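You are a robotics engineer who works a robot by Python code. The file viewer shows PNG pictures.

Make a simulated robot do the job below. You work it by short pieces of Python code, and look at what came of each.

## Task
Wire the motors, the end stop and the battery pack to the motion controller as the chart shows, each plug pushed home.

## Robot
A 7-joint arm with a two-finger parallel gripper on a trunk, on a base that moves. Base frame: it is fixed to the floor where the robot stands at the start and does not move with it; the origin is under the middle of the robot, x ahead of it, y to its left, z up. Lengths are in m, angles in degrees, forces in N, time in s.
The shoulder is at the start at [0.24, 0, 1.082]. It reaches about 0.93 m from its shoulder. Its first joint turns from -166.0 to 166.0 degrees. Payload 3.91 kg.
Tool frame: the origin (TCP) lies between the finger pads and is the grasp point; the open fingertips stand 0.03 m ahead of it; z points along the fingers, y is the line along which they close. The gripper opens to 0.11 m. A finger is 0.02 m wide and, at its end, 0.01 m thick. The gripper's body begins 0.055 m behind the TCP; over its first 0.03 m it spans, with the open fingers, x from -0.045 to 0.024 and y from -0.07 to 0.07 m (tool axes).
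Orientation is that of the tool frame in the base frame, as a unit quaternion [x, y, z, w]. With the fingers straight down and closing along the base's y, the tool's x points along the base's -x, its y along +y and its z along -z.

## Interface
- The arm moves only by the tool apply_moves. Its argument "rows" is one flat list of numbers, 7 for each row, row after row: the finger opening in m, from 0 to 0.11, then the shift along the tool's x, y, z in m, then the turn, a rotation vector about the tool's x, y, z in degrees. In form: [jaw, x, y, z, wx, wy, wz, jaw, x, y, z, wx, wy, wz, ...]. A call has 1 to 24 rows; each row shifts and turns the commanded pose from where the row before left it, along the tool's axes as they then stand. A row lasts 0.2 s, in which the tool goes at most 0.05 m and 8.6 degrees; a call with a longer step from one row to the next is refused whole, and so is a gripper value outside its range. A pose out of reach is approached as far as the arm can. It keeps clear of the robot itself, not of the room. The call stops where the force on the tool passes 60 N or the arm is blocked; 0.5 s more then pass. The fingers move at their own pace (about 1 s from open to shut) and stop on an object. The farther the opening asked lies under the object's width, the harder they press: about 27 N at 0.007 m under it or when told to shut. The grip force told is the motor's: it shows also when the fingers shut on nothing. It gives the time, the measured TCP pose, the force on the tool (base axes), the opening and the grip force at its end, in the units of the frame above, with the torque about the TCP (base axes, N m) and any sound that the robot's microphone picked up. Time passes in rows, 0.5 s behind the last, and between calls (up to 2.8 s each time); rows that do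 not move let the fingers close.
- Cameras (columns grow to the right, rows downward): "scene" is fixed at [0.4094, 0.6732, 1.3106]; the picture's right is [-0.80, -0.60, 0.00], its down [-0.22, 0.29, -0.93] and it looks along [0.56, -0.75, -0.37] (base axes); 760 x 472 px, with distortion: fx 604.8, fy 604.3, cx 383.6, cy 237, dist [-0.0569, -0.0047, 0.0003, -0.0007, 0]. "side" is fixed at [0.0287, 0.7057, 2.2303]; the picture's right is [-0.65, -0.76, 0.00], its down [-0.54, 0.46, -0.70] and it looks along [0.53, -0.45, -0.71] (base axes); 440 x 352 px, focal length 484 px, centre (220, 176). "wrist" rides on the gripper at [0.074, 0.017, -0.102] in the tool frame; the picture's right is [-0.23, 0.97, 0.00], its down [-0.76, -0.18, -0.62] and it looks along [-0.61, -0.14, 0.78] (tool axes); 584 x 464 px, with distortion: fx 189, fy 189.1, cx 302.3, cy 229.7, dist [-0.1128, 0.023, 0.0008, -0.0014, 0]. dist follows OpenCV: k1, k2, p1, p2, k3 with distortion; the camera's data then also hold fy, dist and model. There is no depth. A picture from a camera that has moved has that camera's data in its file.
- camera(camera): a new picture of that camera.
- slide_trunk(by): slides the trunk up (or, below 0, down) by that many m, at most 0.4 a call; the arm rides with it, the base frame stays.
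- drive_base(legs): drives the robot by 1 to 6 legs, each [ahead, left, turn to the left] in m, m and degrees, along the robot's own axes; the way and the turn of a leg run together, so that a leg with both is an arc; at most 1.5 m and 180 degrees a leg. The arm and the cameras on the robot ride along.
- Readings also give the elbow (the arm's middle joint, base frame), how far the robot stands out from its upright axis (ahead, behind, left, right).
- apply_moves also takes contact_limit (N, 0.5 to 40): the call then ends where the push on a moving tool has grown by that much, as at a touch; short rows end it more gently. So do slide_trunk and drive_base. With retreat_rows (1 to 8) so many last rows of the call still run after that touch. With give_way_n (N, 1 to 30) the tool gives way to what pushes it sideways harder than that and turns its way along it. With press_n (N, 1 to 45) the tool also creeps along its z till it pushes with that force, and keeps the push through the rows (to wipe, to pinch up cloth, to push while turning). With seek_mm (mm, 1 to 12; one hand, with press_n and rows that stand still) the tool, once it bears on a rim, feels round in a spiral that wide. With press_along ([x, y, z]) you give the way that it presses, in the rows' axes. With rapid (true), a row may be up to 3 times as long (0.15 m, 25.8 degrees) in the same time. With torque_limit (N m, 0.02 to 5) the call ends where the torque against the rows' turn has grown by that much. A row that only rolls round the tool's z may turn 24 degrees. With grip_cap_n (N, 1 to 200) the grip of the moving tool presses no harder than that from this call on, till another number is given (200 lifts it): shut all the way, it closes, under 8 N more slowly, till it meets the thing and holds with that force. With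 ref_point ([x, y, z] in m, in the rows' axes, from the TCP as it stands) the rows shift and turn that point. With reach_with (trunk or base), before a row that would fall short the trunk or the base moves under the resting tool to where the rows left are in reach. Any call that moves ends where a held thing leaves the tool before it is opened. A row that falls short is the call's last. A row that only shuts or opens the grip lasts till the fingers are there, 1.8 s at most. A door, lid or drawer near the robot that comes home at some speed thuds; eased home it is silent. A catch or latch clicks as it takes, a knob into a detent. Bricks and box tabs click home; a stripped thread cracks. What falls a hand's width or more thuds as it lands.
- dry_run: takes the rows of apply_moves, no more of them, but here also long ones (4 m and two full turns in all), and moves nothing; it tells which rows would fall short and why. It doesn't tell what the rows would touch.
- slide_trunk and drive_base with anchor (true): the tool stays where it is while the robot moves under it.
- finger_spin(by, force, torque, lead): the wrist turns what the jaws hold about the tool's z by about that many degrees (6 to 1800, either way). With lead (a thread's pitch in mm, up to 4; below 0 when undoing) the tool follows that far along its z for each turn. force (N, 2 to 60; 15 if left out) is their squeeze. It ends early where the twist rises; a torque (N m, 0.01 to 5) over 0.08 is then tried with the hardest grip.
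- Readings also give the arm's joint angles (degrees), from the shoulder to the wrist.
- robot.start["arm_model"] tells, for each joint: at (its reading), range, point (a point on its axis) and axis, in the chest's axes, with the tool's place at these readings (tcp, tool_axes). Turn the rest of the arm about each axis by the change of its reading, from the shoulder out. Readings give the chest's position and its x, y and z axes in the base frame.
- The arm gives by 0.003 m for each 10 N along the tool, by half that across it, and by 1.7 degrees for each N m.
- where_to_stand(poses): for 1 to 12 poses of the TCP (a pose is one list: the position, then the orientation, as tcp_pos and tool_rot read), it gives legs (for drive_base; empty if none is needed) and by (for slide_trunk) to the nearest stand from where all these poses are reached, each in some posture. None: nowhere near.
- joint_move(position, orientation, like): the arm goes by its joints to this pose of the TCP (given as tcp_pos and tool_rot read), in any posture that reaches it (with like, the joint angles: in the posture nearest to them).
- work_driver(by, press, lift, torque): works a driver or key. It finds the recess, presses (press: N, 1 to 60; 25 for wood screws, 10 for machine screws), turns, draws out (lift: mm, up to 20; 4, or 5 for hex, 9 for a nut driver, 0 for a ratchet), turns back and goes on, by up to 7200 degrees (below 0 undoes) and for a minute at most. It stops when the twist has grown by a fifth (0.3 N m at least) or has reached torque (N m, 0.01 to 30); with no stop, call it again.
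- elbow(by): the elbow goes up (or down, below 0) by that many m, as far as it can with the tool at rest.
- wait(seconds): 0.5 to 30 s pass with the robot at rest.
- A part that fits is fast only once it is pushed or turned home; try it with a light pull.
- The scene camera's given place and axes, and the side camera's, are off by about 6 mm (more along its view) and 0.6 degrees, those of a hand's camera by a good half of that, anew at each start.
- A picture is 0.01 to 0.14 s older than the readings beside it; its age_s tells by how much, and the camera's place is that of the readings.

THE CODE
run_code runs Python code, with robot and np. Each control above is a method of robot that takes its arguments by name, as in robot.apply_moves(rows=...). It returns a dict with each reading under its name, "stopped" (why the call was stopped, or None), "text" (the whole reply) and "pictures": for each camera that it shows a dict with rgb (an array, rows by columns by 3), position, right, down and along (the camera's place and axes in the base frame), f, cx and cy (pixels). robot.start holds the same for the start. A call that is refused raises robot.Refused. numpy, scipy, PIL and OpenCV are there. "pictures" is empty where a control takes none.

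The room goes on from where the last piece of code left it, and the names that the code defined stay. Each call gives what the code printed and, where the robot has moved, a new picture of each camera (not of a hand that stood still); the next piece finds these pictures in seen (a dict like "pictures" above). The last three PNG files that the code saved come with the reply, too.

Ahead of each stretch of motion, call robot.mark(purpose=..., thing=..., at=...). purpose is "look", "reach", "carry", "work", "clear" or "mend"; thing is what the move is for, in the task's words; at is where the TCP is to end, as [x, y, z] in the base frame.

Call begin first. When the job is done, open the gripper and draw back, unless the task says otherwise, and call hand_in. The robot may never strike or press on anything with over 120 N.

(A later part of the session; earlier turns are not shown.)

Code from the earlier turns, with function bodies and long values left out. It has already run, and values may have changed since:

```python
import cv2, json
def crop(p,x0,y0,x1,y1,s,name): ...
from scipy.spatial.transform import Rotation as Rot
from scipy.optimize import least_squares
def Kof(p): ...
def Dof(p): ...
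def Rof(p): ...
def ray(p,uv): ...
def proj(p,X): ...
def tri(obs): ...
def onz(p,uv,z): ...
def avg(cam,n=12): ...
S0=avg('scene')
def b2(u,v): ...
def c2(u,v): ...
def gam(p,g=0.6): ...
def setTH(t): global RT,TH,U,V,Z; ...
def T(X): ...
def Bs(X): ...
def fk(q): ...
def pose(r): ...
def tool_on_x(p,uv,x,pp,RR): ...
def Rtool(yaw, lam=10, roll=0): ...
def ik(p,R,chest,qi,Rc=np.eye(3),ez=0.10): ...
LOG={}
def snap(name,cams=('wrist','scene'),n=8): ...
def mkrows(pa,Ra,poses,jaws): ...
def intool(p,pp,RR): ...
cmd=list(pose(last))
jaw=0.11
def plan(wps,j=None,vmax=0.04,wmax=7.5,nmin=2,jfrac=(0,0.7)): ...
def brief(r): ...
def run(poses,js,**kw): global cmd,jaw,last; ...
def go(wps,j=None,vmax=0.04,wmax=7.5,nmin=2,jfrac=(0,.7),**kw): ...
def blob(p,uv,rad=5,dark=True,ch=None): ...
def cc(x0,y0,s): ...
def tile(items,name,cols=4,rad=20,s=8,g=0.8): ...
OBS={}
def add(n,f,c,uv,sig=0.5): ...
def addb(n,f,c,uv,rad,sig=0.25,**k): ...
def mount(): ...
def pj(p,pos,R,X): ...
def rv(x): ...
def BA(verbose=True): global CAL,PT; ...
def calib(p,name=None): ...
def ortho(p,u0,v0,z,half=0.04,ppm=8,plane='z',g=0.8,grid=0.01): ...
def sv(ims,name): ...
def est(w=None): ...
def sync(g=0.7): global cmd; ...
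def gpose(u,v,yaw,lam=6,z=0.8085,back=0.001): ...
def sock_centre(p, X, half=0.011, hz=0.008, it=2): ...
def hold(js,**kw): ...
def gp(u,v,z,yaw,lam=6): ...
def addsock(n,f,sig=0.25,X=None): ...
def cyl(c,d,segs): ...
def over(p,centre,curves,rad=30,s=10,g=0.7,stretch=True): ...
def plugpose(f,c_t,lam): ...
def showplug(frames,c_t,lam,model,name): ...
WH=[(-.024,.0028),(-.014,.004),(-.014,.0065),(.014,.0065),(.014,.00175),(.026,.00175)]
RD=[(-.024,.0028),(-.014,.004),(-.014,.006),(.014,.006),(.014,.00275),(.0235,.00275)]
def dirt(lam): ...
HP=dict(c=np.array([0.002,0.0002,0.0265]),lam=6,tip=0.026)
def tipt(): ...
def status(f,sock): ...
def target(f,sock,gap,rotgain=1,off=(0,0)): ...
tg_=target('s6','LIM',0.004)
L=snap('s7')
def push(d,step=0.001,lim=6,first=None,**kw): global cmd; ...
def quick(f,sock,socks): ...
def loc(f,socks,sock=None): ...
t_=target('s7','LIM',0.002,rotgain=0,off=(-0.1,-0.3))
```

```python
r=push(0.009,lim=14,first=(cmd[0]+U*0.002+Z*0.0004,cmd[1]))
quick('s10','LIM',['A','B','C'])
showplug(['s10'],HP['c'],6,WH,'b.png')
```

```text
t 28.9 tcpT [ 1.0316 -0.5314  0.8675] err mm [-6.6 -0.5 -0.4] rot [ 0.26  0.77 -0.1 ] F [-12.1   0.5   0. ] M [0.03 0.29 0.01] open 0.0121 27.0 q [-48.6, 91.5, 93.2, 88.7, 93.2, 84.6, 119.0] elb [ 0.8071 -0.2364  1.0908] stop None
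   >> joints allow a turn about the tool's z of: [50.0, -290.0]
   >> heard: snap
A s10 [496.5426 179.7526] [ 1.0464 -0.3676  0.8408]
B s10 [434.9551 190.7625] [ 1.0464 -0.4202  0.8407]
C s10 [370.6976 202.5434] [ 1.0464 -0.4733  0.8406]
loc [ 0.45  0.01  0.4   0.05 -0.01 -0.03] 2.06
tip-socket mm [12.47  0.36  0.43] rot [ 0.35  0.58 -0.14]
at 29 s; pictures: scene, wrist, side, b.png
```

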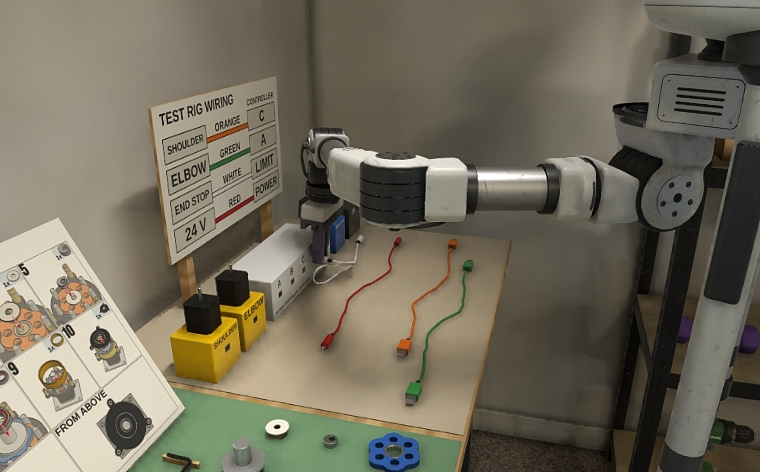

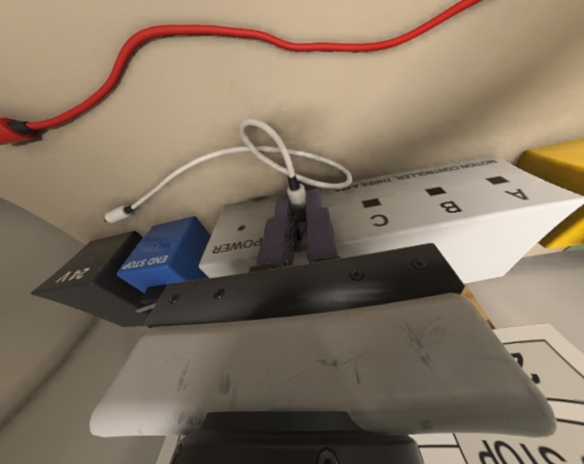

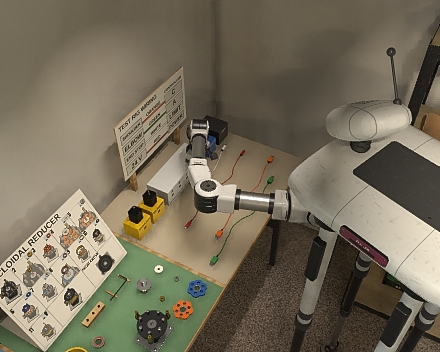

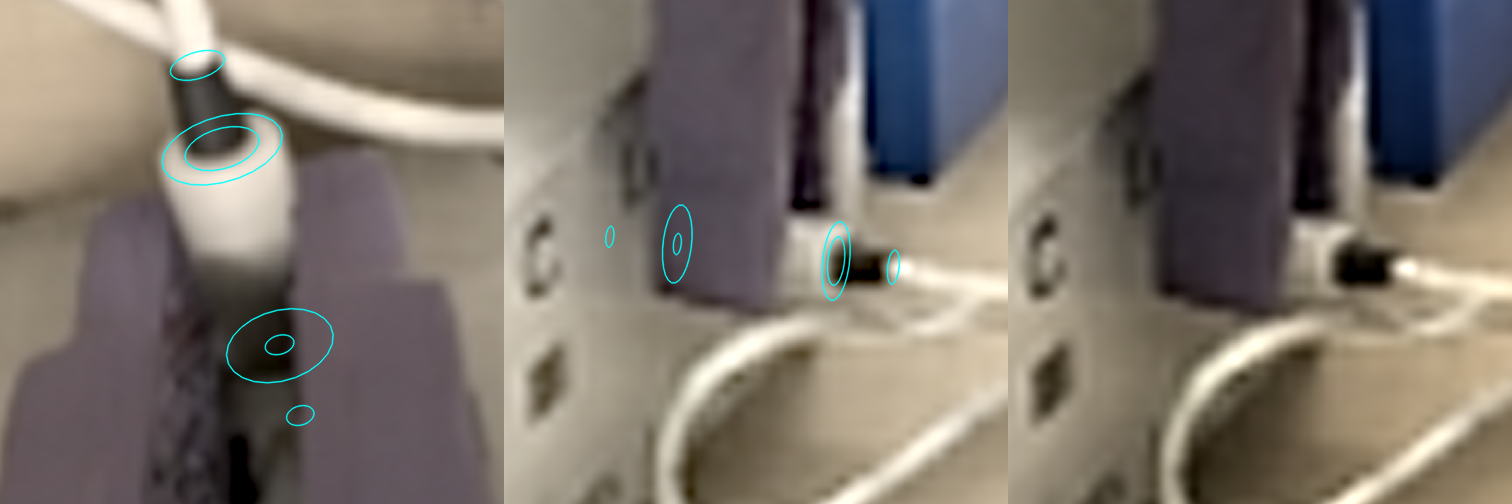

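```python
def lag(f): return T(cmd[0]-CAL['fr'][f][0])[0]
def tug(f,extra=0.0015):
    d=lag(f)+extra;print('back',d);p,R=cmd
    poses=[(p-U*d*s,R) for s in (0.35,0.7,0.9,1,1,1)]
    r=run(poses,[jaw]*len(poses));print('meanF',T(r['mean force']) if 'mean force' in r else r.keys());return r
r=tug('s10',0.0012)
quick('s11','LIM',['A','B','C'])
```

```text
back 0.007048103169896568
t 30.3 tcpT [ 1.0306 -0.5307  0.8678] err mm [-0.5  0.2 -0.1] rot [-0.13 -0.09 -0.01] F [ 5.1 -2.7  0. ] M [-0.08 -0.12 -0.07] open 0.0121 27.1 q [-49.2, 91.6, 93.2, 90.1, 94.1, 83.8, 118.1] elb [ 0.8052 -0.2322  1.0928] stop None
   >> mean force: [6.52, -0.4, -0.04]
   >> joints allow a turn about the tool's z of: [50.0, -290.0]
meanF [ 5.9436 -2.71   -0.04  ]
A s11 [497.0812 180.6094] [ 1.0464 -0.3688  0.8407]
B s11 [435.1702 191.4367] [ 1.0464 -0.4214  0.8405]
C s11 [370.764  202.9833] [ 1.0464 -0.4743  0.8405]
loc [ 0.43  0.18  0.48  0.07 -0.   -0.05] 2.5
tip-socket mm [12.31  0.36  0.63] rot [ 0.08 -0.36 -0.05]
at 30 s; pictures: scene, wrist, side
```

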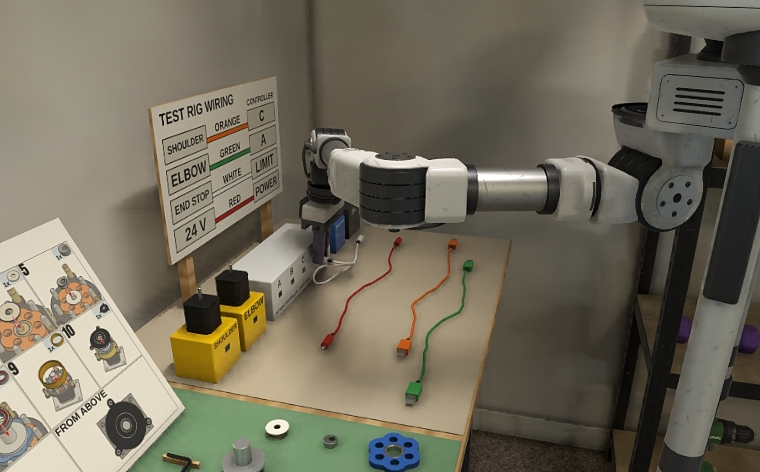

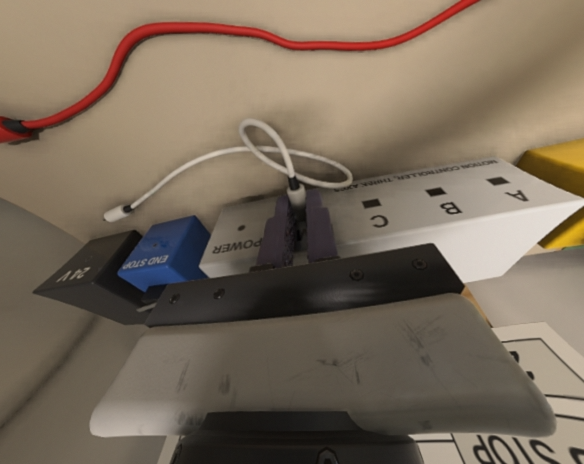

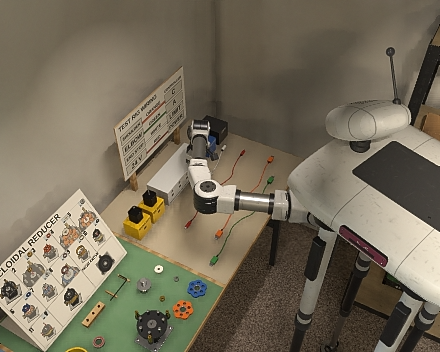

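```python
def here(du=0,dv=0,dz=0,dyaw=0): return cmd[0]+Bs([du,dv,dz]),rv([0,0,dyaw])@cmd[1]
robot.mark(purpose='clear',thing='plug of the white lead',at=here(-0.008,0,0.03)[0].tolist())
hold([0.034])
t=T(PT['rL']);print(t)
g=gpose(t[0],t[1],90,6,0.8082,0.0015)
robot.mark(purpose='reach',thing='plug of the red lead',at=g[0].tolist())
r=go([here(-0.008,0.001,0.03),gp(0.97,-0.42,0.88,45),gp(t[0]+.002,t[1]-0.008,0.848,86),(g[0]+Z*0.016,g[1])],vmax=0.03,wmax=7.5)
L=snap('s12',('wrist','scene','side'));sync(0.5)
wc=calib(L['wrist'])
sv([[ortho(wc,*T(PT['rL']),half=.035,ppm=7.2),over(calib(L['scene']),PT['LIM'],cyl(PT['LIM']-U*0.014,U,WH),21,12),over(calib(L['scene']),PT['LIM'],[],21,12,1.5)]],'a.png')
```

```text
t 31.5 tcpT [ 1.0307 -0.5305  0.8678] err mm [-0.4  0.4 -0.1] rot [-0.13 -0.09 -0.01] F [ 0.5  0.1 -0.1] M [ 0.03 -0.03  0.02] open 0.0337 0.0 q [-49.1, 91.6, 93.2, 90.0, 94.1, 83.8, 118.2] elb [ 0.8084 -0.2339  1.0897] stop None
   >> mean force: [0.19, -0.23, 0.31]
   >> joints allow a turn about the tool's z of: [50.0, -290.0]
[ 0.9317 -0.2922  0.8073]
t 34.9 tcpT [ 0.9305 -0.2954  0.8491] err mm [-1.2  1.  -1. ] rot [ 0.23  0.27 -0.34] F [-0.2 -0.5  0.5] M [ 0.03 -0.01  0.03] open 0.0337 0.1 q [-83.1, 92.8, 96.4, 111.7, 93.5, 87.9, 40.9] elb [ 0.67   -0.0704  1.098 ] stop None
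   >> joints allow a turn about the tool's z of: [130.0, -220.0]
sync mm [-2.18  0.79 -0.35] deg [ 0.22  0.34 -0.33]
at 35 s; pictures: scene, wrist, side, a.png
```

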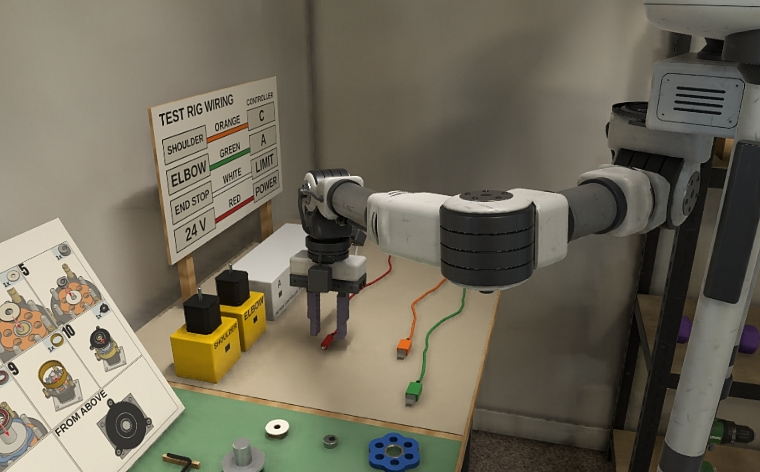

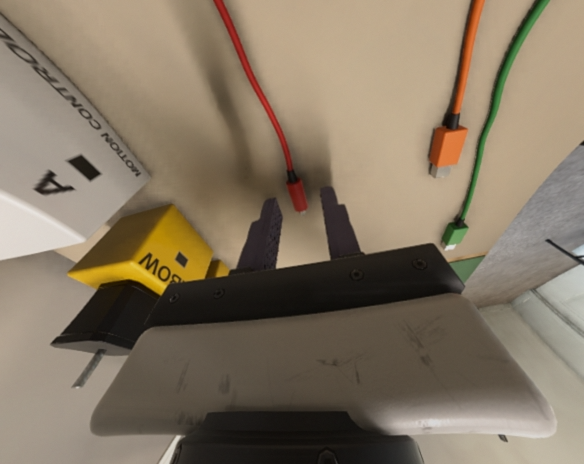

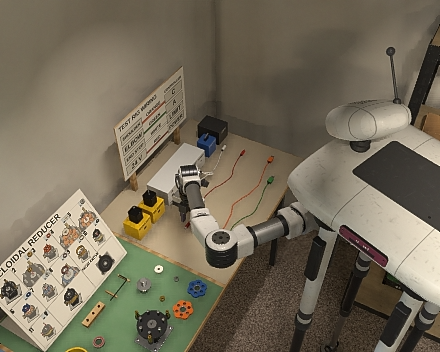

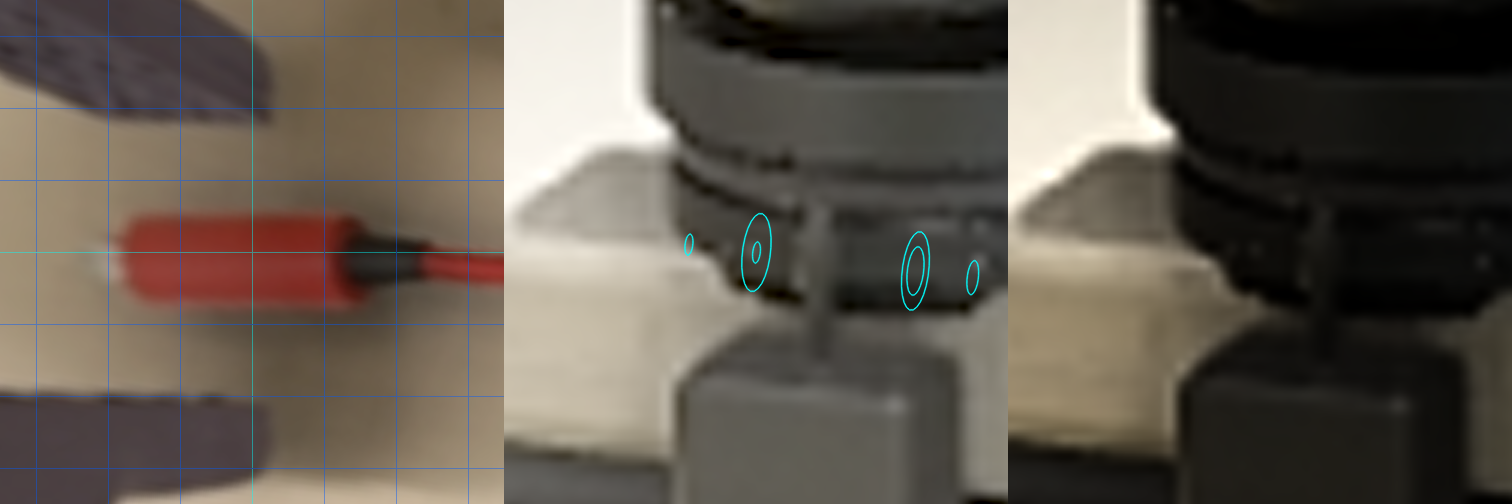

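```python
addsock('A','s12');addsock('el','s12')
g=gpose(t[0],t[1],90,6,0.8082,0.0015)
r=go([g],vmax=0.005,contact_limit=4)
if not r['stopped']:
    hold([0.0])
L=snap('s13');addsock('A','s13');addsock('el','s13')
BA(['A','el','POW'])
HP=dict(c=np.array([-0.0015,0.0002,0.0265]),lam=6,tip=0.0235)
showplug(['s13'],HP['c'],6,RD,'b.png');print(T(CAL['fr']['s13'][0]))
```

```text
A s12 [ 85.3494 167.5406] [ 1.0464 -0.3685  0.8396]
el s12 [181.3232 259.2091] [ 1.0469 -0.2731  0.8399]
t 36.4 tcpT [ 0.9315 -0.2952  0.8346] err mm [-0.2  1.2  0.5] rot [0.23 0.24 0.14] F [ 0.7 -0.4 -0.5] M [ 0.    0.   -0.01] open 0.0337 0.1 q [-82.6, 91.8, 98.0, 111.1, 95.0, 86.9, 40.5] elb [ 0.6715 -0.0754  1.0898] stop None
   >> joints allow a turn about the tool's z of: [130.0, -220.0]
t 37.4 tcpT [ 0.9317 -0.2956  0.8345] err mm [0.  0.7 0.4] rot [-0.05  0.05  0.06] F [ 0.2 -0.2 -0.8] M [-0.01 -0.04 -0.01] open 0.0117 27.4 q [-82.9, 91.7, 97.9, 111.4, 95.3, 86.5, 40.4] elb [ 0.6716 -0.0713  1.0886] stop None
   >> mean force: [-0.34, 0.03, 0.18]
   >> joints allow a turn about the tool's z of: [130.0, -220.0]
A s13 [ 65.1335 178.1295] [ 1.0464 -0.3674  0.8391]
el s13 [176.9409 276.5622] [ 1.0469 -0.2692  0.8417]
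cost 65.66143163890658 n 135
scene [-9.6403  9.0439  5.648  -0.2817 -0.1047  0.0371] 
side [-1.1341  3.5873 -1.533  -0.0224 -0.0052  0.0961] 
wrist [ 2.0705  1.4149  0.7991  0.2589 -0.2147  0.17  ] [0.3932 0.3434 0.77   0.1244 0.0973 0.0858] 
fing [-0.5943  0.6679  0.2356] face yaw -0.012377889401295403 0.15539873164273113
s1 [-0.06  0.06 -0.02  0.01  0.01  0.12]
s12 [-0.05  0.15  0.67  0.03 -0.08  0.04]
s13 [ 1.91 -0.12 -0.04 -0.12 -0.03 -0.01]
s2 [ 0.38  0.64  0.38  0.05 -0.08  0.05]
s3 [-0.09  0.02 -0.31  0.01  0.01 -0.06]
s4 [-0.25 -0.17  0.34 -0.    0.01 -0.02]
s5 [-0.44 -0.62 -0.49  0.03  0.04 -0.07]
s6 [-0.17  0.04 -0.54  0.02  0.02  0.01]
s7 [ 0.02 -0.04  0.02  0.   -0.    0.  ]
el [ 1.0463 -0.2735  0.8418] [0.4  0.51 0.89]
A [ 1.0465 -0.3685  0.8409] [0.36 0.43 0.88]
POW [ 1.0464 -0.5873  0.8409] [0.8  0.48 0.89]
  out ('sh', 's0', 'side', array([0.7234, 0.3927]), 0.35)
  out ('el', 's13', 'wrist', array([-0.1224, -2.3355]), 0.25)
[ 0.9324 -0.2959  0.834 ]
at 37 s; pictures: scene, wrist, side, b.png
```

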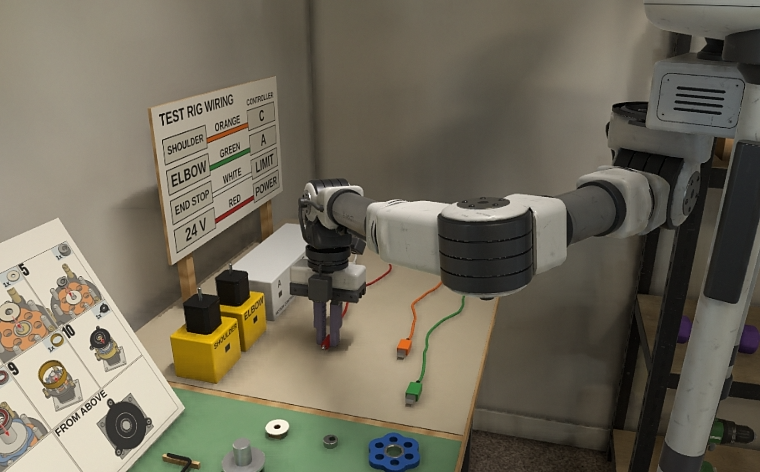

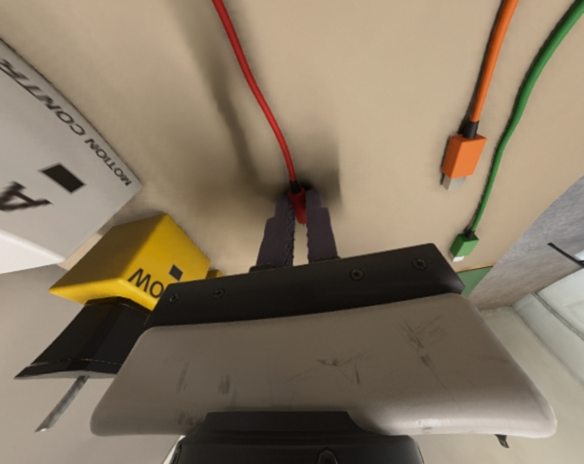

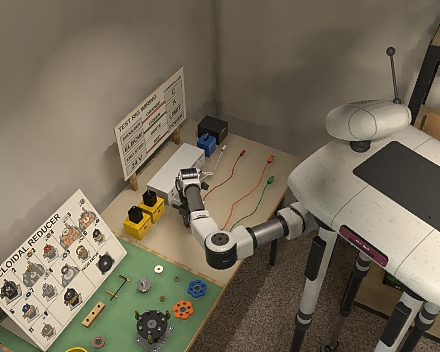

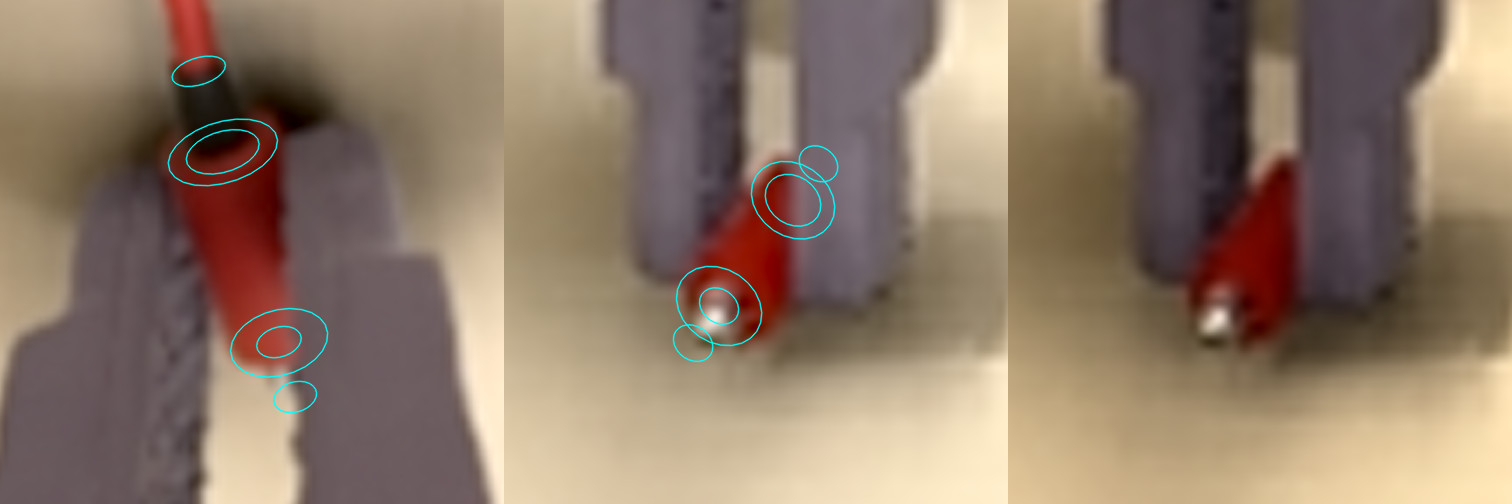

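```python
del OBS['el'][('s13','wrist')]
BA(['A','el','POW'])
s=T(PT['POW'])
wp=[gp(0.93,-0.305,0.84,85),gp(0.915,-0.44,0.875,40),gp(0.945,-0.575,0.878,6),gp(0.995,s[1]-0.002,0.858,0),gp(s[0]-0.025-0.012,s[1],s[2]+0.001,0)]
robot.mark(purpose='carry',thing='plug of the red lead, to POWER',at=wp[-1][0].tolist())
r=go(wp,vmax=0.025,wmax=7)
quick('s14','POW',['B','C']);L=LOG['s14']
crop(gam(L['wrist'],.7),130,90,440,290,5,'a.png')
showplug(['s13','s14'],HP['c'],6,RD,'b.png')
```

```text
cost 42.635783585030325 n 133
scene [-9.9951 10.0919  5.4779 -0.309  -0.1206  0.0829] 
side [-1.6252  4.6573 -0.9002 -0.0326 -0.0211  0.1218] 
wrist [ 2.0713  1.582   0.792   0.2583 -0.1651  0.2025] [0.3962 0.3421 0.7738 0.1235 0.0969 0.0855] 
fing [-0.5791  0.6875  0.2753] face yaw 0.008471950073398998 0.15503141376005117
s1 [-0.07  0.09 -0.01  0.02  0.02  0.13]
s12 [ 0.18  0.26  0.23 -0.02 -0.05  0.05]
s13 [ 0.73 -0.4   0.61 -0.01 -0.09 -0.05]
s2 [ 0.45  0.67  0.17  0.04 -0.05  0.07]
s3 [-0.15  0.06 -0.35  0.01  0.01 -0.05]
s4 [-0.3  -0.11  0.28 -0.    0.01 -0.01]
s5 [-0.49 -0.55 -0.55  0.03  0.04 -0.07]
s6 [-0.17  0.01 -0.51  0.03  0.03  0.01]
s7 [ 0.03 -0.05  0.04  0.01  0.    0.  ]
el [ 1.0467 -0.2737  0.841 ] [0.41 0.5  0.88]
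A [ 1.0465 -0.3685  0.8408] [0.37 0.44 0.89]
POW [ 1.0466 -0.5874  0.8408] [0.8  0.48 0.9 ]
  out ('sh', 's0', 'side', array([0.7237, 0.3514]), 0.35)
t 41.4 tcpT [ 1.0079 -0.5886  0.8679] err mm [ 1.1 -1.2  0.3] rot [0.06 0.15 0.36] F [-0.4 -0.1  0.5] M [-0.   -0.01  0.  ] open 0.0117 27.4 q [-43.0, 91.2, 93.3, 90.4, 94.3, 84.6, 111.4] elb [ 0.8212 -0.2652  1.0904] stop None
   >> joints allow a turn about the tool's z of: [60.0, -290.0]
B s14 [488.6872 203.5324] [ 1.0465 -0.4191  0.8373]
C s14 [432.6929 213.3266] [ 1.0466 -0.4729  0.8374]
loc [ 0.6   0.17  0.61  0.13 -0.01 -0.12] 5.28
tip-socket mm [-10.95  -0.43   0.83] rot [0.12 0.04 0.23]
at 42 s; pictures: scene, wrist, side, a.png, b.png
```

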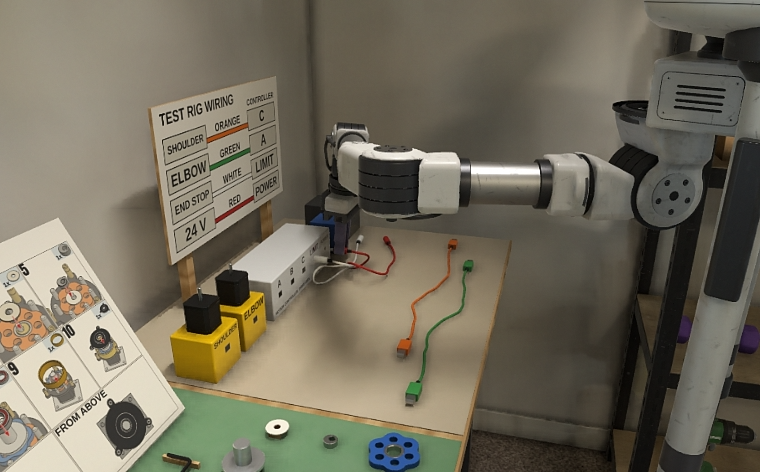

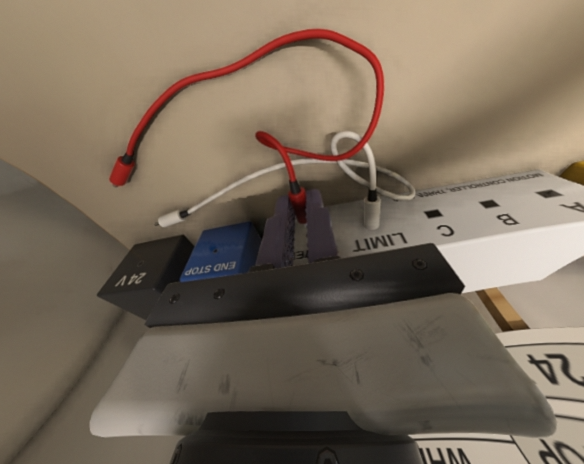

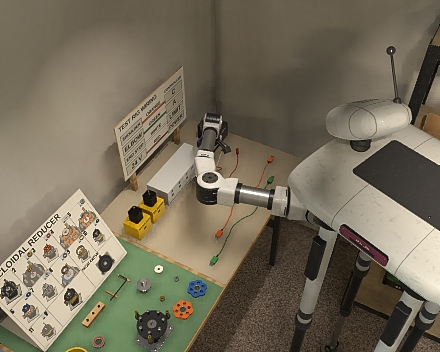

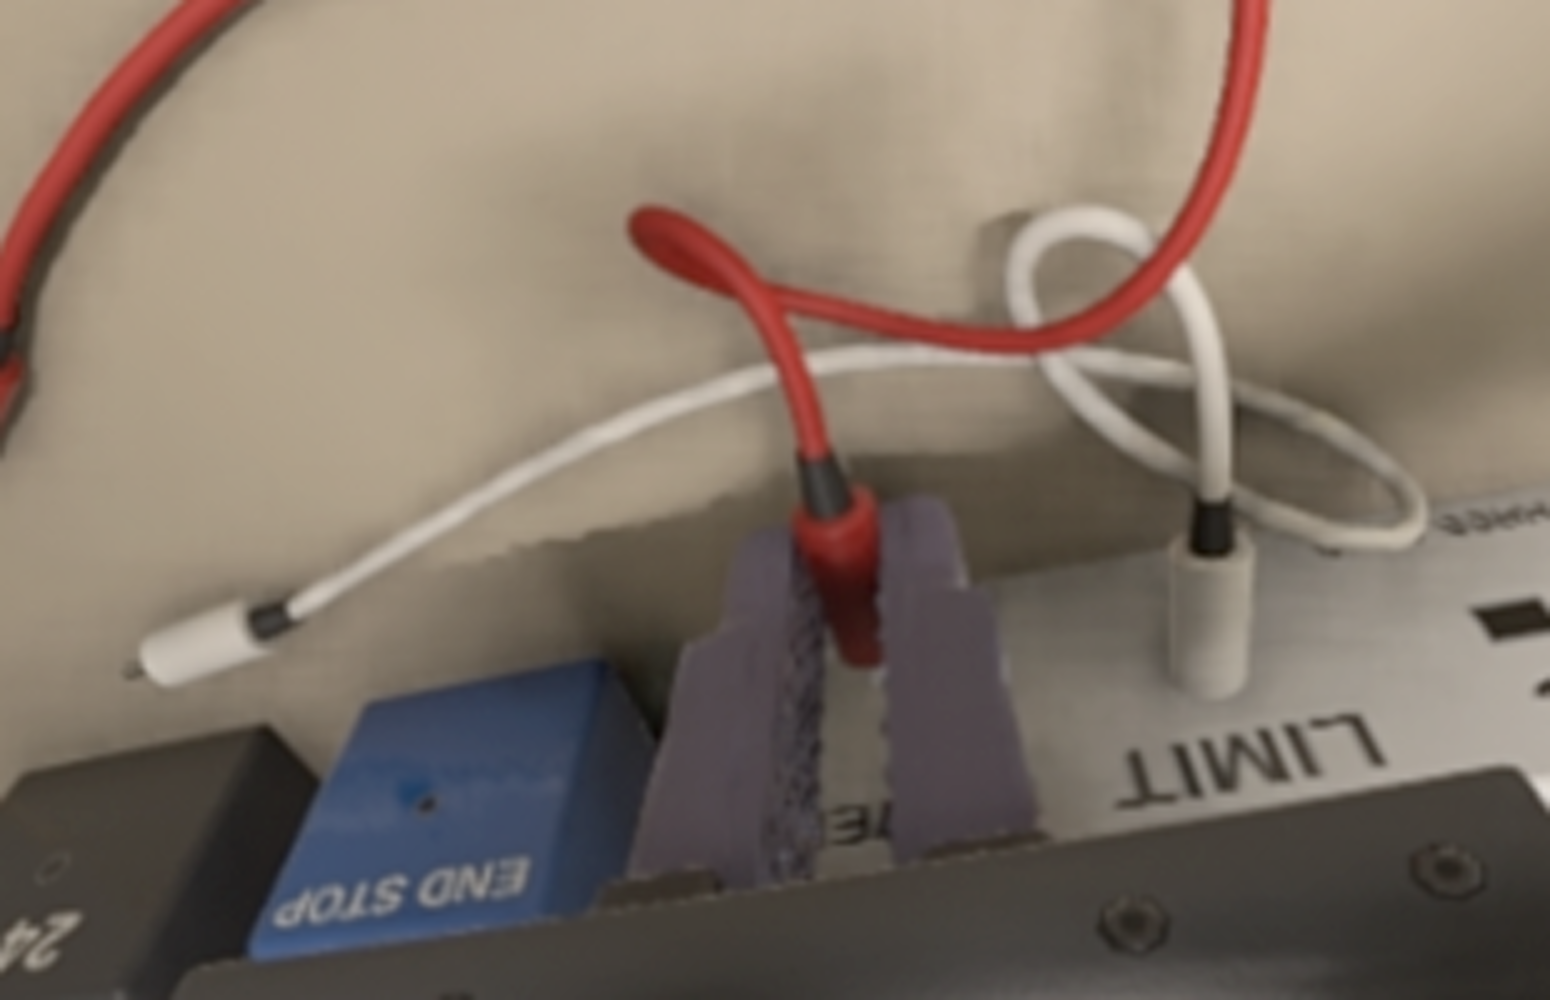

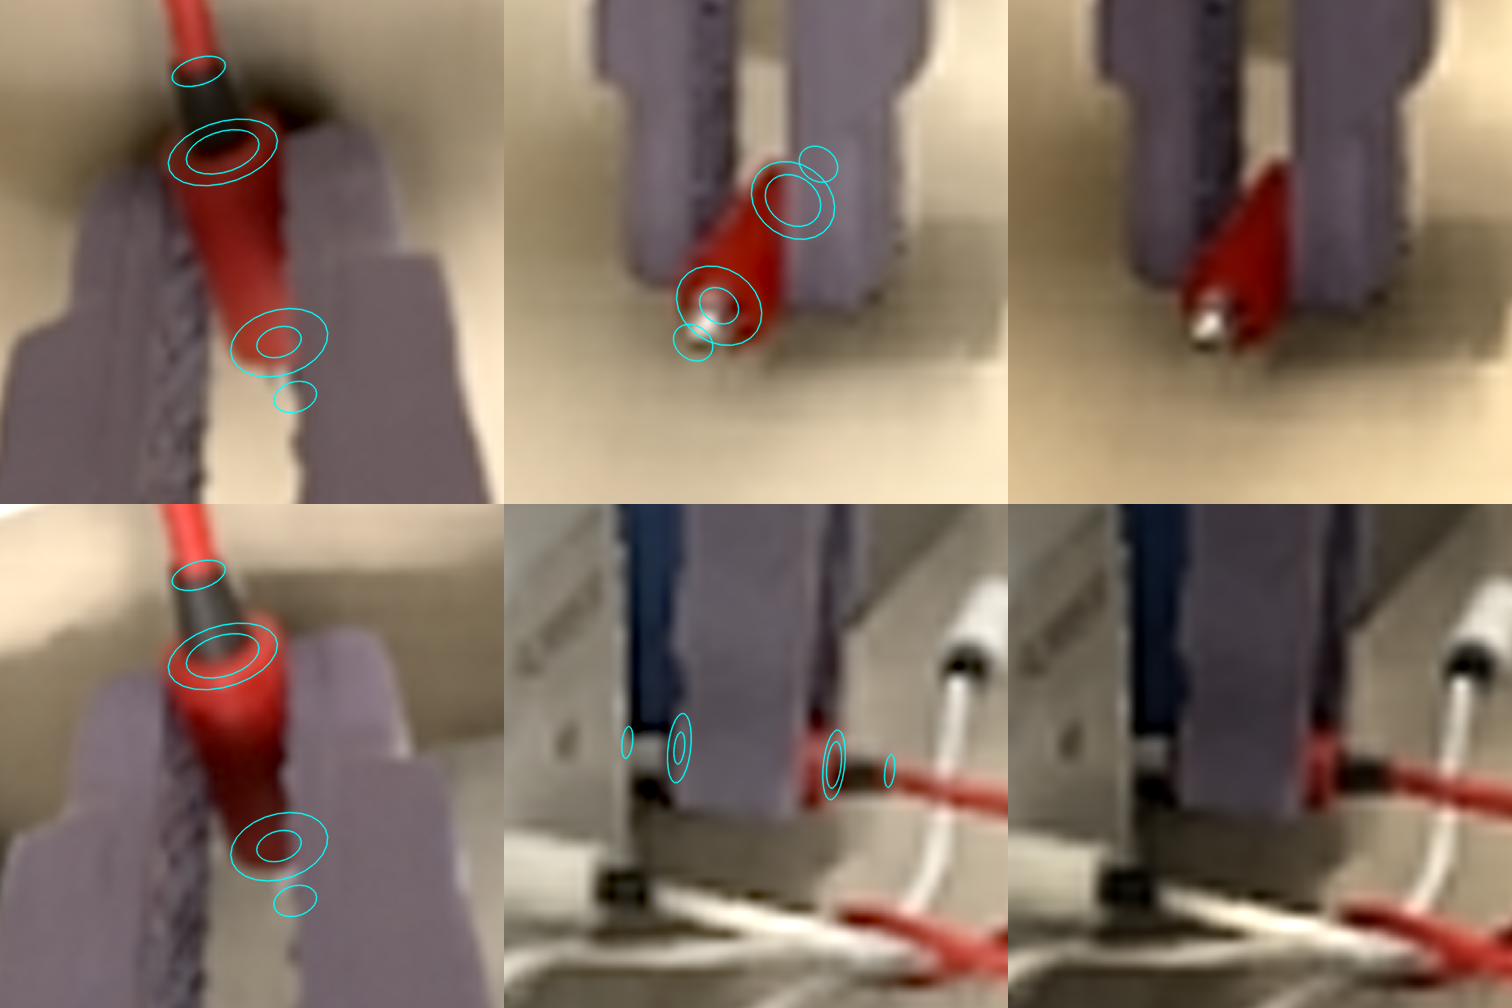

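```python
def loc(f,socks,sock=None):
    w=LOG[f]['wrist'];R=Rof(w).T@CAL['mR'];tp=w['position']-R@CAL['mp']
    tp=(tp+LOG[f]['p'])/2;R=Rot.from_matrix([R,LOG[f]['R']]).mean().as_matrix();m=CAL['m']
    def res(x):
        p=tp+x[:3]*1e-3;Q=rv(x[3:])@R;o=list(x[:3]/.55)+list(x[3:]/.12)
        for n in socks:
            uv,s=OBS[n][(f,'wrist')];o+=list((pj(w,p+Q@m[0],m[1]@Q.T,PT[n])-uv)/s)
        return o
    s=least_squares(res,np.zeros(6));CAL['fr'][f]=(tp+s.x[:3]*1e-3,rv(s.x[3:])@R)
    for n in socks: del OBS[n][(f,'wrist')]
    print('loc',np.round(s.x,2),round(s.cost,2))
    if sock: return status(f,sock)
def reloc(f,socks,sock=None):
    for n in socks: addsock(n,f)
    return loc(f,socks,sock)
def bootcheck(f,ch=(1,1,1),back=0.019):
    c,d=plugpose(f,HP['c'],HP['lam']);b=c-back*d;sc=calib(LOG[f]['scene'])
    zz=np.arange(-0.007,0.00701,0.0002);ss=np.arange(-0.003,0.0031,0.001)
    X=b+ss[:,None,None]*d+zz[None,:,None]*Z;uv=proj(sc,X.reshape(-1,3)).reshape(len(ss),len(zz),2).astype(np.float32)
    g=cv2.remap((sc['rgbf']@np.array(ch,np.float32)),uv[...,0],uv[...,1],cv2.INTER_CUBIC).mean(0)
    i=g.argmin();up=g[i:];dn=g[:i+1][::-1]
    e=[np.interp((a[0]+a.max())/2,np.maximum.accumulate(a),np.arange(len(a)))*0.2 for a in(up,dn)]
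    print(f,'boot dz mm',round(zz[i]*1e3+(e[0]-e[1])/2,2),'width',round(sum(e),1),'boot z',round(b[2]+zz[i]+(e[0]-e[1])/2e3,4))
HPr=dict(c=np.array([-0.0012,0.0002,0.0272]),lam=6,tip=0.0235)
HP=dict(c=np.array([0.002,0.0002,0.0265]),lam=6,tip=0.026)
for f in('s9','s10','s11'): reloc(f,['A','B','C'],'LIM');bootcheck(f)
HP=HPr;reloc('s14',['A','B','C'],'POW');bootcheck('s14')
showplug(['s14'],HP['c'],6,RD,'b.png')
c14=cc(130,90,5);w14=calib(LOG['s14']['wrist'],'s14')
def onu(p,uv,u): o,d=ray(p,uv);return o+d*(u-o@U)/(d@U)
uf=T(PT['POW'])[0]
print('ES',T(onu(w14,c14(427,804),uf)),'BAT',T(onu(w14,c14(52,867),uf)),T(onu(calib(S0),cc(270,180,9)(636,470),uf)))
```

```text
A s9 [492.4938 189.0045] [ 1.0465 -0.3677  0.8397]
B s9 [432.8035 199.4522] [ 1.0465 -0.421   0.8396]
C s9 [370.6062 210.6081] [ 1.0466 -0.4744  0.8398]
loc [-0.04 -0.11 -0.04 -0.    0.    0.01] 0.06
tip-socket mm [4.32 0.34 0.7 ] rot [0.14 0.18 0.15]
s9 boot dz mm -0.73 width 7.2 boot z 0.8409
A s10 [496.5422 179.7526] [ 1.0465 -0.3674  0.8406]
B s10 [434.954  190.7624] [ 1.0465 -0.4202  0.8404]
C s10 [370.6969 202.5431] [ 1.0466 -0.4734  0.8404]
loc [ 0.62 -0.26  0.4   0.02 -0.01 -0.01] 1.27
tip-socket mm [12.32  0.35  0.72] rot [ 0.33  0.59 -0.09]
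s10 boot dz mm -0.97 width 6.7 boot z 0.841
A s11 [497.0805 180.6093] [ 1.0465 -0.3687  0.8404]
B s11 [435.17   191.4362] [ 1.0465 -0.4214  0.8403]
C s11 [370.7639 202.9833] [ 1.0466 -0.4744  0.8402]
loc [ 0.61 -0.06  0.48  0.04 -0.01 -0.03] 1.17
tip-socket mm [12.18  0.37  0.91] rot [ 0.05 -0.35 -0.01]
s11 boot dz mm -0.89 width 6.5 boot z 0.8405
A s14 [547.8213 193.3206] [ 1.0465 -0.3686  0.8407]
B s14 [488.6865 203.5326] [ 1.0465 -0.4214  0.8406]
C s14 [432.6928 213.3267] [ 1.0466 -0.4745  0.8404]
loc [ 0.72  0.12  0.8   0.11 -0.   -0.07] 2.77
tip-socket mm [-11.08  -0.5    0.29] rot [0.11 0.05 0.28]
s14 boot dz mm -1.13 width 6.7 boot z 0.84
ES [ 1.0466 -0.6853  0.8399] BAT [ 1.0466 -0.7871  0.8399] [ 1.0466 -0.6848  0.8409]
at 42 s; pictures: b.png
```

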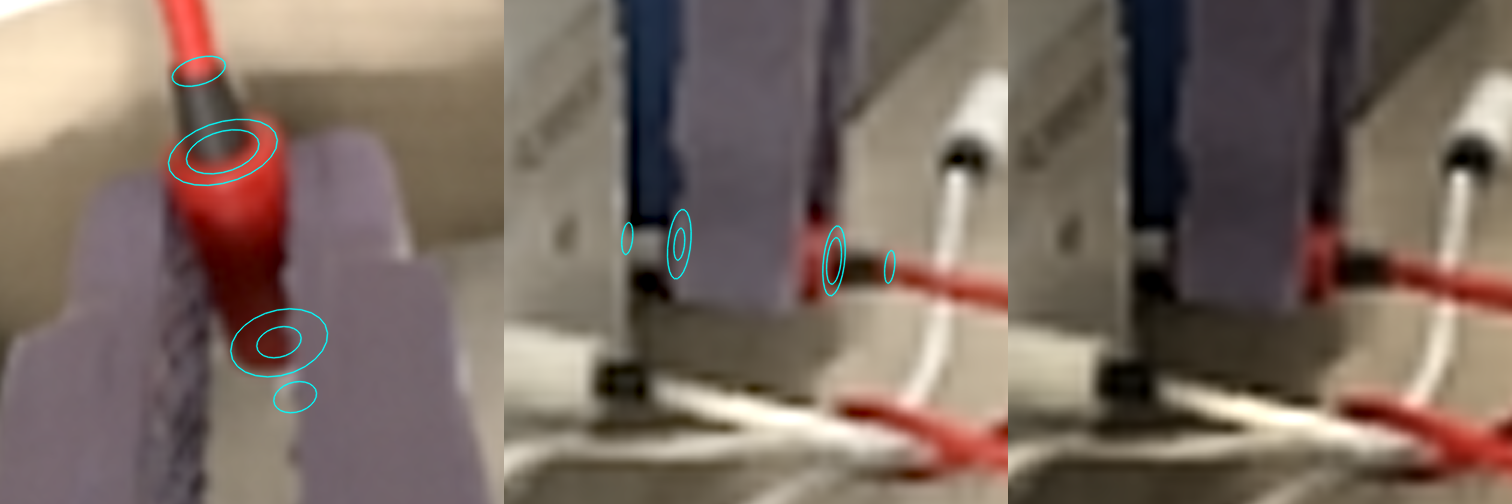

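```python
def enter(f,sock,socks,off,depth=0.006,lim=9):
    t_=target(f,sock,0.004,off=off)
    robot.mark(purpose='work',thing=THING,at=(t_[0]+U*(0.004+HP['tip']-0.014)).tolist())
    go([t_],vmax=0.004)
    e,a=quick(f+'a',sock,socks);bootcheck(f+'a')
    t_=target(f+'a',sock,0.0015,rotgain=0,off=off)
    r=push(depth+0.0015,first=t_,lim=lim)
    e,a=quick(f+'b',sock,socks);bootcheck(f+'b');return r,e
THING='plug of the red lead, into POWER'
r,e=enter('s14','POW',['A','B','C'],(0.35,0.8))
showplug(['s14a','s14b'],HP['c'],6,RD,'b.png')
```

```text
tip-socket mm [-11.08  -0.5    0.29] rot [0.11 0.05 0.28]
t 42.7 tcpT [ 1.0138 -0.5869  0.8694] err mm [-0.1 -0.5  1.3] rot [0.2  0.2  0.06] F [ 0.3 -0.6  0.7] M [0.   0.   0.02] open 0.0117 27.3 q [-42.7, 91.3, 93.2, 88.9, 94.1, 84.6, 113.0] elb [ 0.8194 -0.2716  1.0913] stop None
   >> joints allow a turn about the tool's z of: [60.0, -290.0]
A s14a [552.9372 184.5164] [ 1.0465 -0.3689  0.8407]
B s14a [490.8271 195.645 ] [ 1.0465 -0.4218  0.8407]
C s14a [433.2133 205.9786] [ 1.0466 -0.4751  0.8407]
loc [ 0.27 -0.01  0.15  0.01 -0.01 -0.01] 0.35
tip-socket mm [-4.65  0.04  2.02] rot [ 0.06  0.18 -0.19]
s14a boot dz mm -1.7 width 6.5 boot z 0.8412
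tip-socket mm [-4.65  0.04  2.02] rot [ 0.06  0.18 -0.19]
t 45.1 tcpT [ 1.0223 -0.5869  0.8677] err mm [-2.3 -0.9  0.8] rot [0.15 0.56 0.06] F [-6.3 -2.1  0.9] M [-0.03  0.14 -0.04] open 0.0117 27.0 q [-42.0, 91.1, 93.2, 86.7, 93.6, 84.5, 114.7] elb [ 0.82   -0.276   1.0931] stop None
   >> joints allow a turn about the tool's z of: [50.0, -300.0]
A s14b [581.5643 176.6561] [ 1.0465 -0.3616  0.8437]
B s14b [495.7786 188.7375] [ 1.0465 -0.4214  0.8395]
C s14b [435.9185 199.4119] [ 1.0466 -0.4746  0.8394]
loc [ 1.49  6.   -2.08 -1.44 -0.59 -0.77] 443.21
tip-socket mm [ 6.56  4.33 -2.1 ] rot [-1.58  0.46 -1.05]
s14b boot dz mm 2.57 width 5.7 boot z 0.8416
at 45 s; pictures: scene, wrist, side, b.png
```

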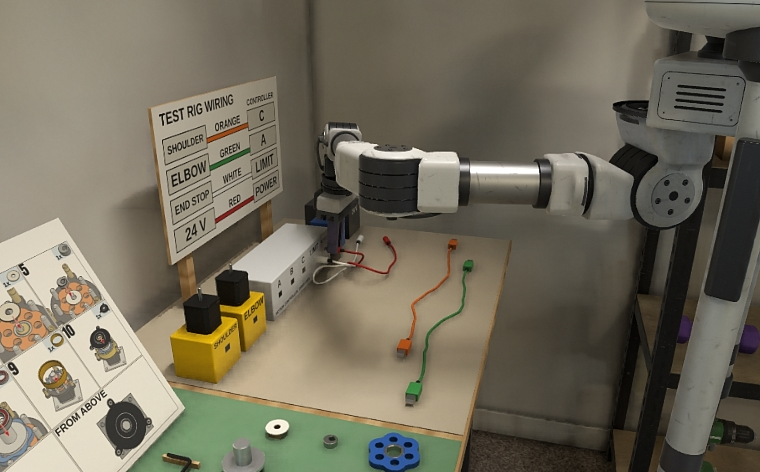

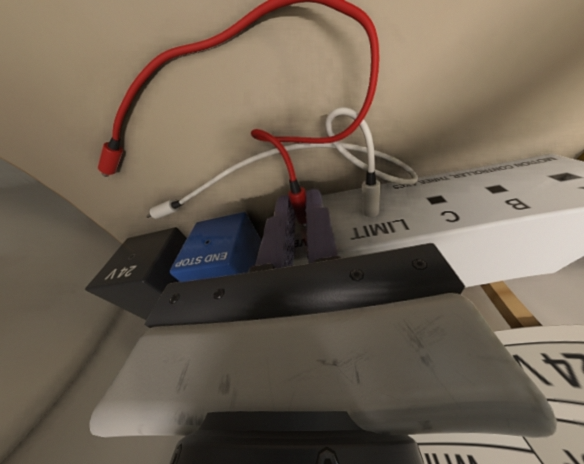

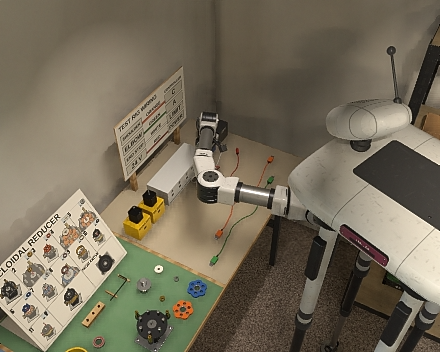

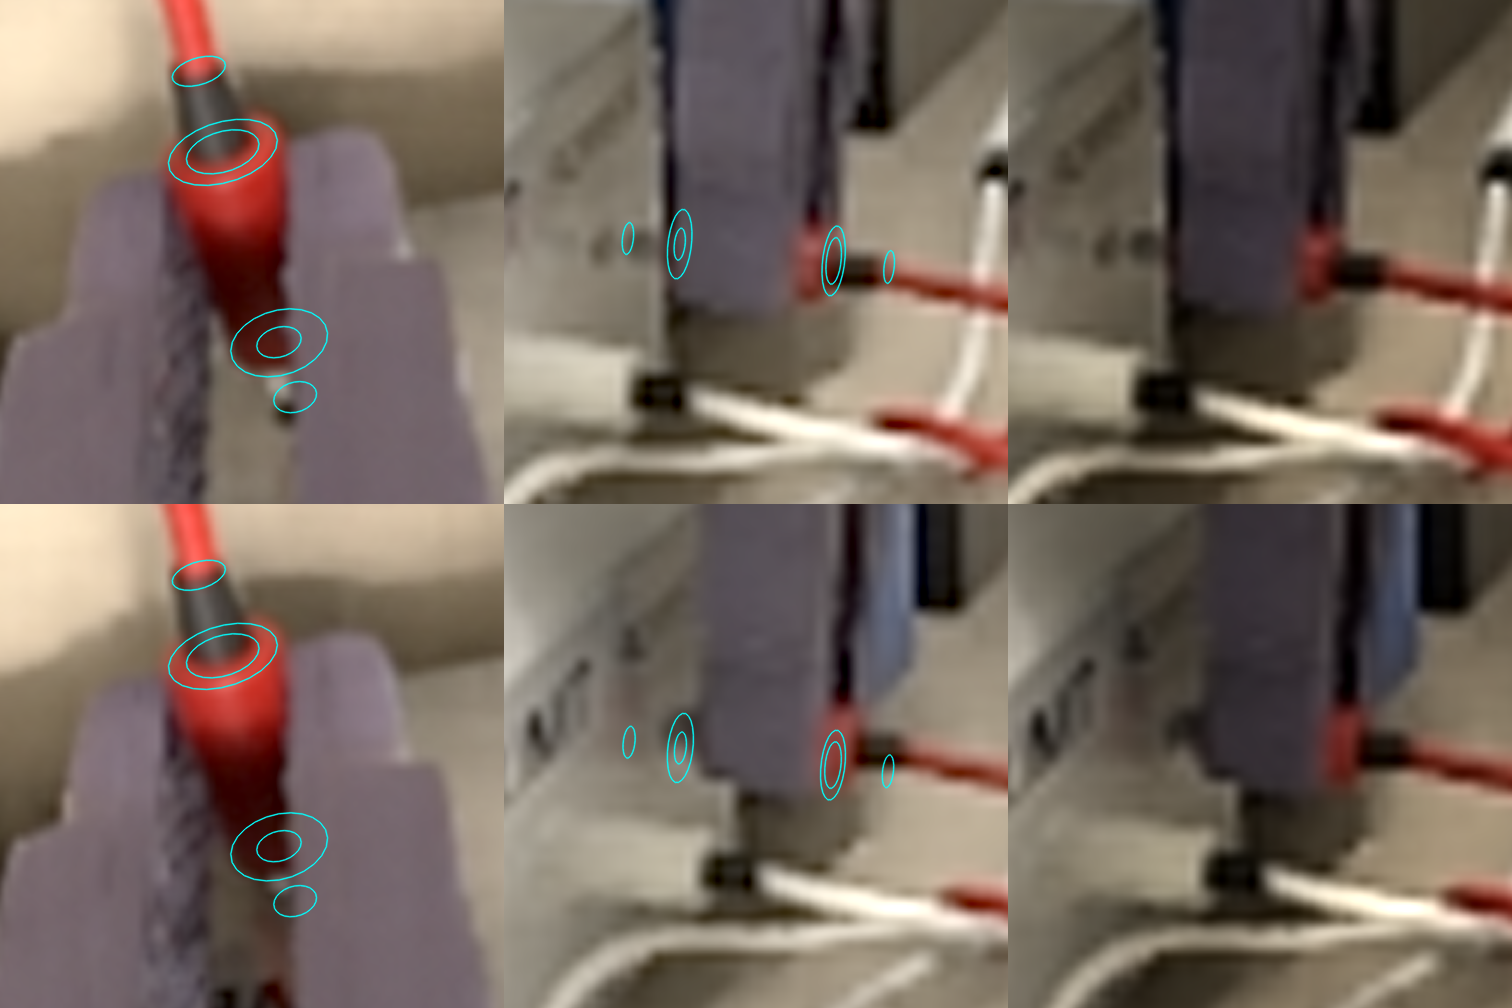

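```python
e,a=reloc('s14b',['B','C'],'POW')
assert e[0]>2.5
r=push(0.0095,lim=12)
quick('s15','POW',['B','C']);bootcheck('s15')
showplug(['s15'],HP['c'],6,RD,'b.png')
```

```text
B s14b [495.7716 188.7391] [ 1.0465 -0.4244  0.8394]
C s14b [435.9123 199.4139] [ 1.0466 -0.4744  0.8399]
loc [ 0.38  0.29  0.61  0.07  0.   -0.03] 1.35
tip-socket mm [3.47 0.52 0.57] rot [ 0.04  0.48 -0.3 ]
t 47.3 tcpT [ 1.0278 -0.5858  0.869 ] err mm [-6.2  0.2  2.1] rot [ 0.05  1.17 -0.2 ] F [-14.9  -0.3  -0.9] M [-0.01  0.42  0.03] open 0.0117 26.6 q [-41.3, 91.0, 93.2, 84.6, 93.1, 84.8, 116.1] elb [ 0.8218 -0.2779  1.0893] stop None
   >> joints allow a turn about the tool's z of: [50.0, -290.0]
   >> heard: snap
B s15 [498.842 182.132] [ 1.0465 -0.4226  0.8415]
C s15 [437.5075 193.1789] [ 1.0466 -0.4754  0.8413]
loc [ 0.33 -0.21  0.1   0.01 -0.   -0.01] 0.47
tip-socket mm [9.22 0.47 1.02] rot [-0.01  1.07 -0.48]
s15 boot dz mm -2.36 width 5.4 boot z 0.8402
at 47 s; pictures: scene, wrist, side, b.png
```

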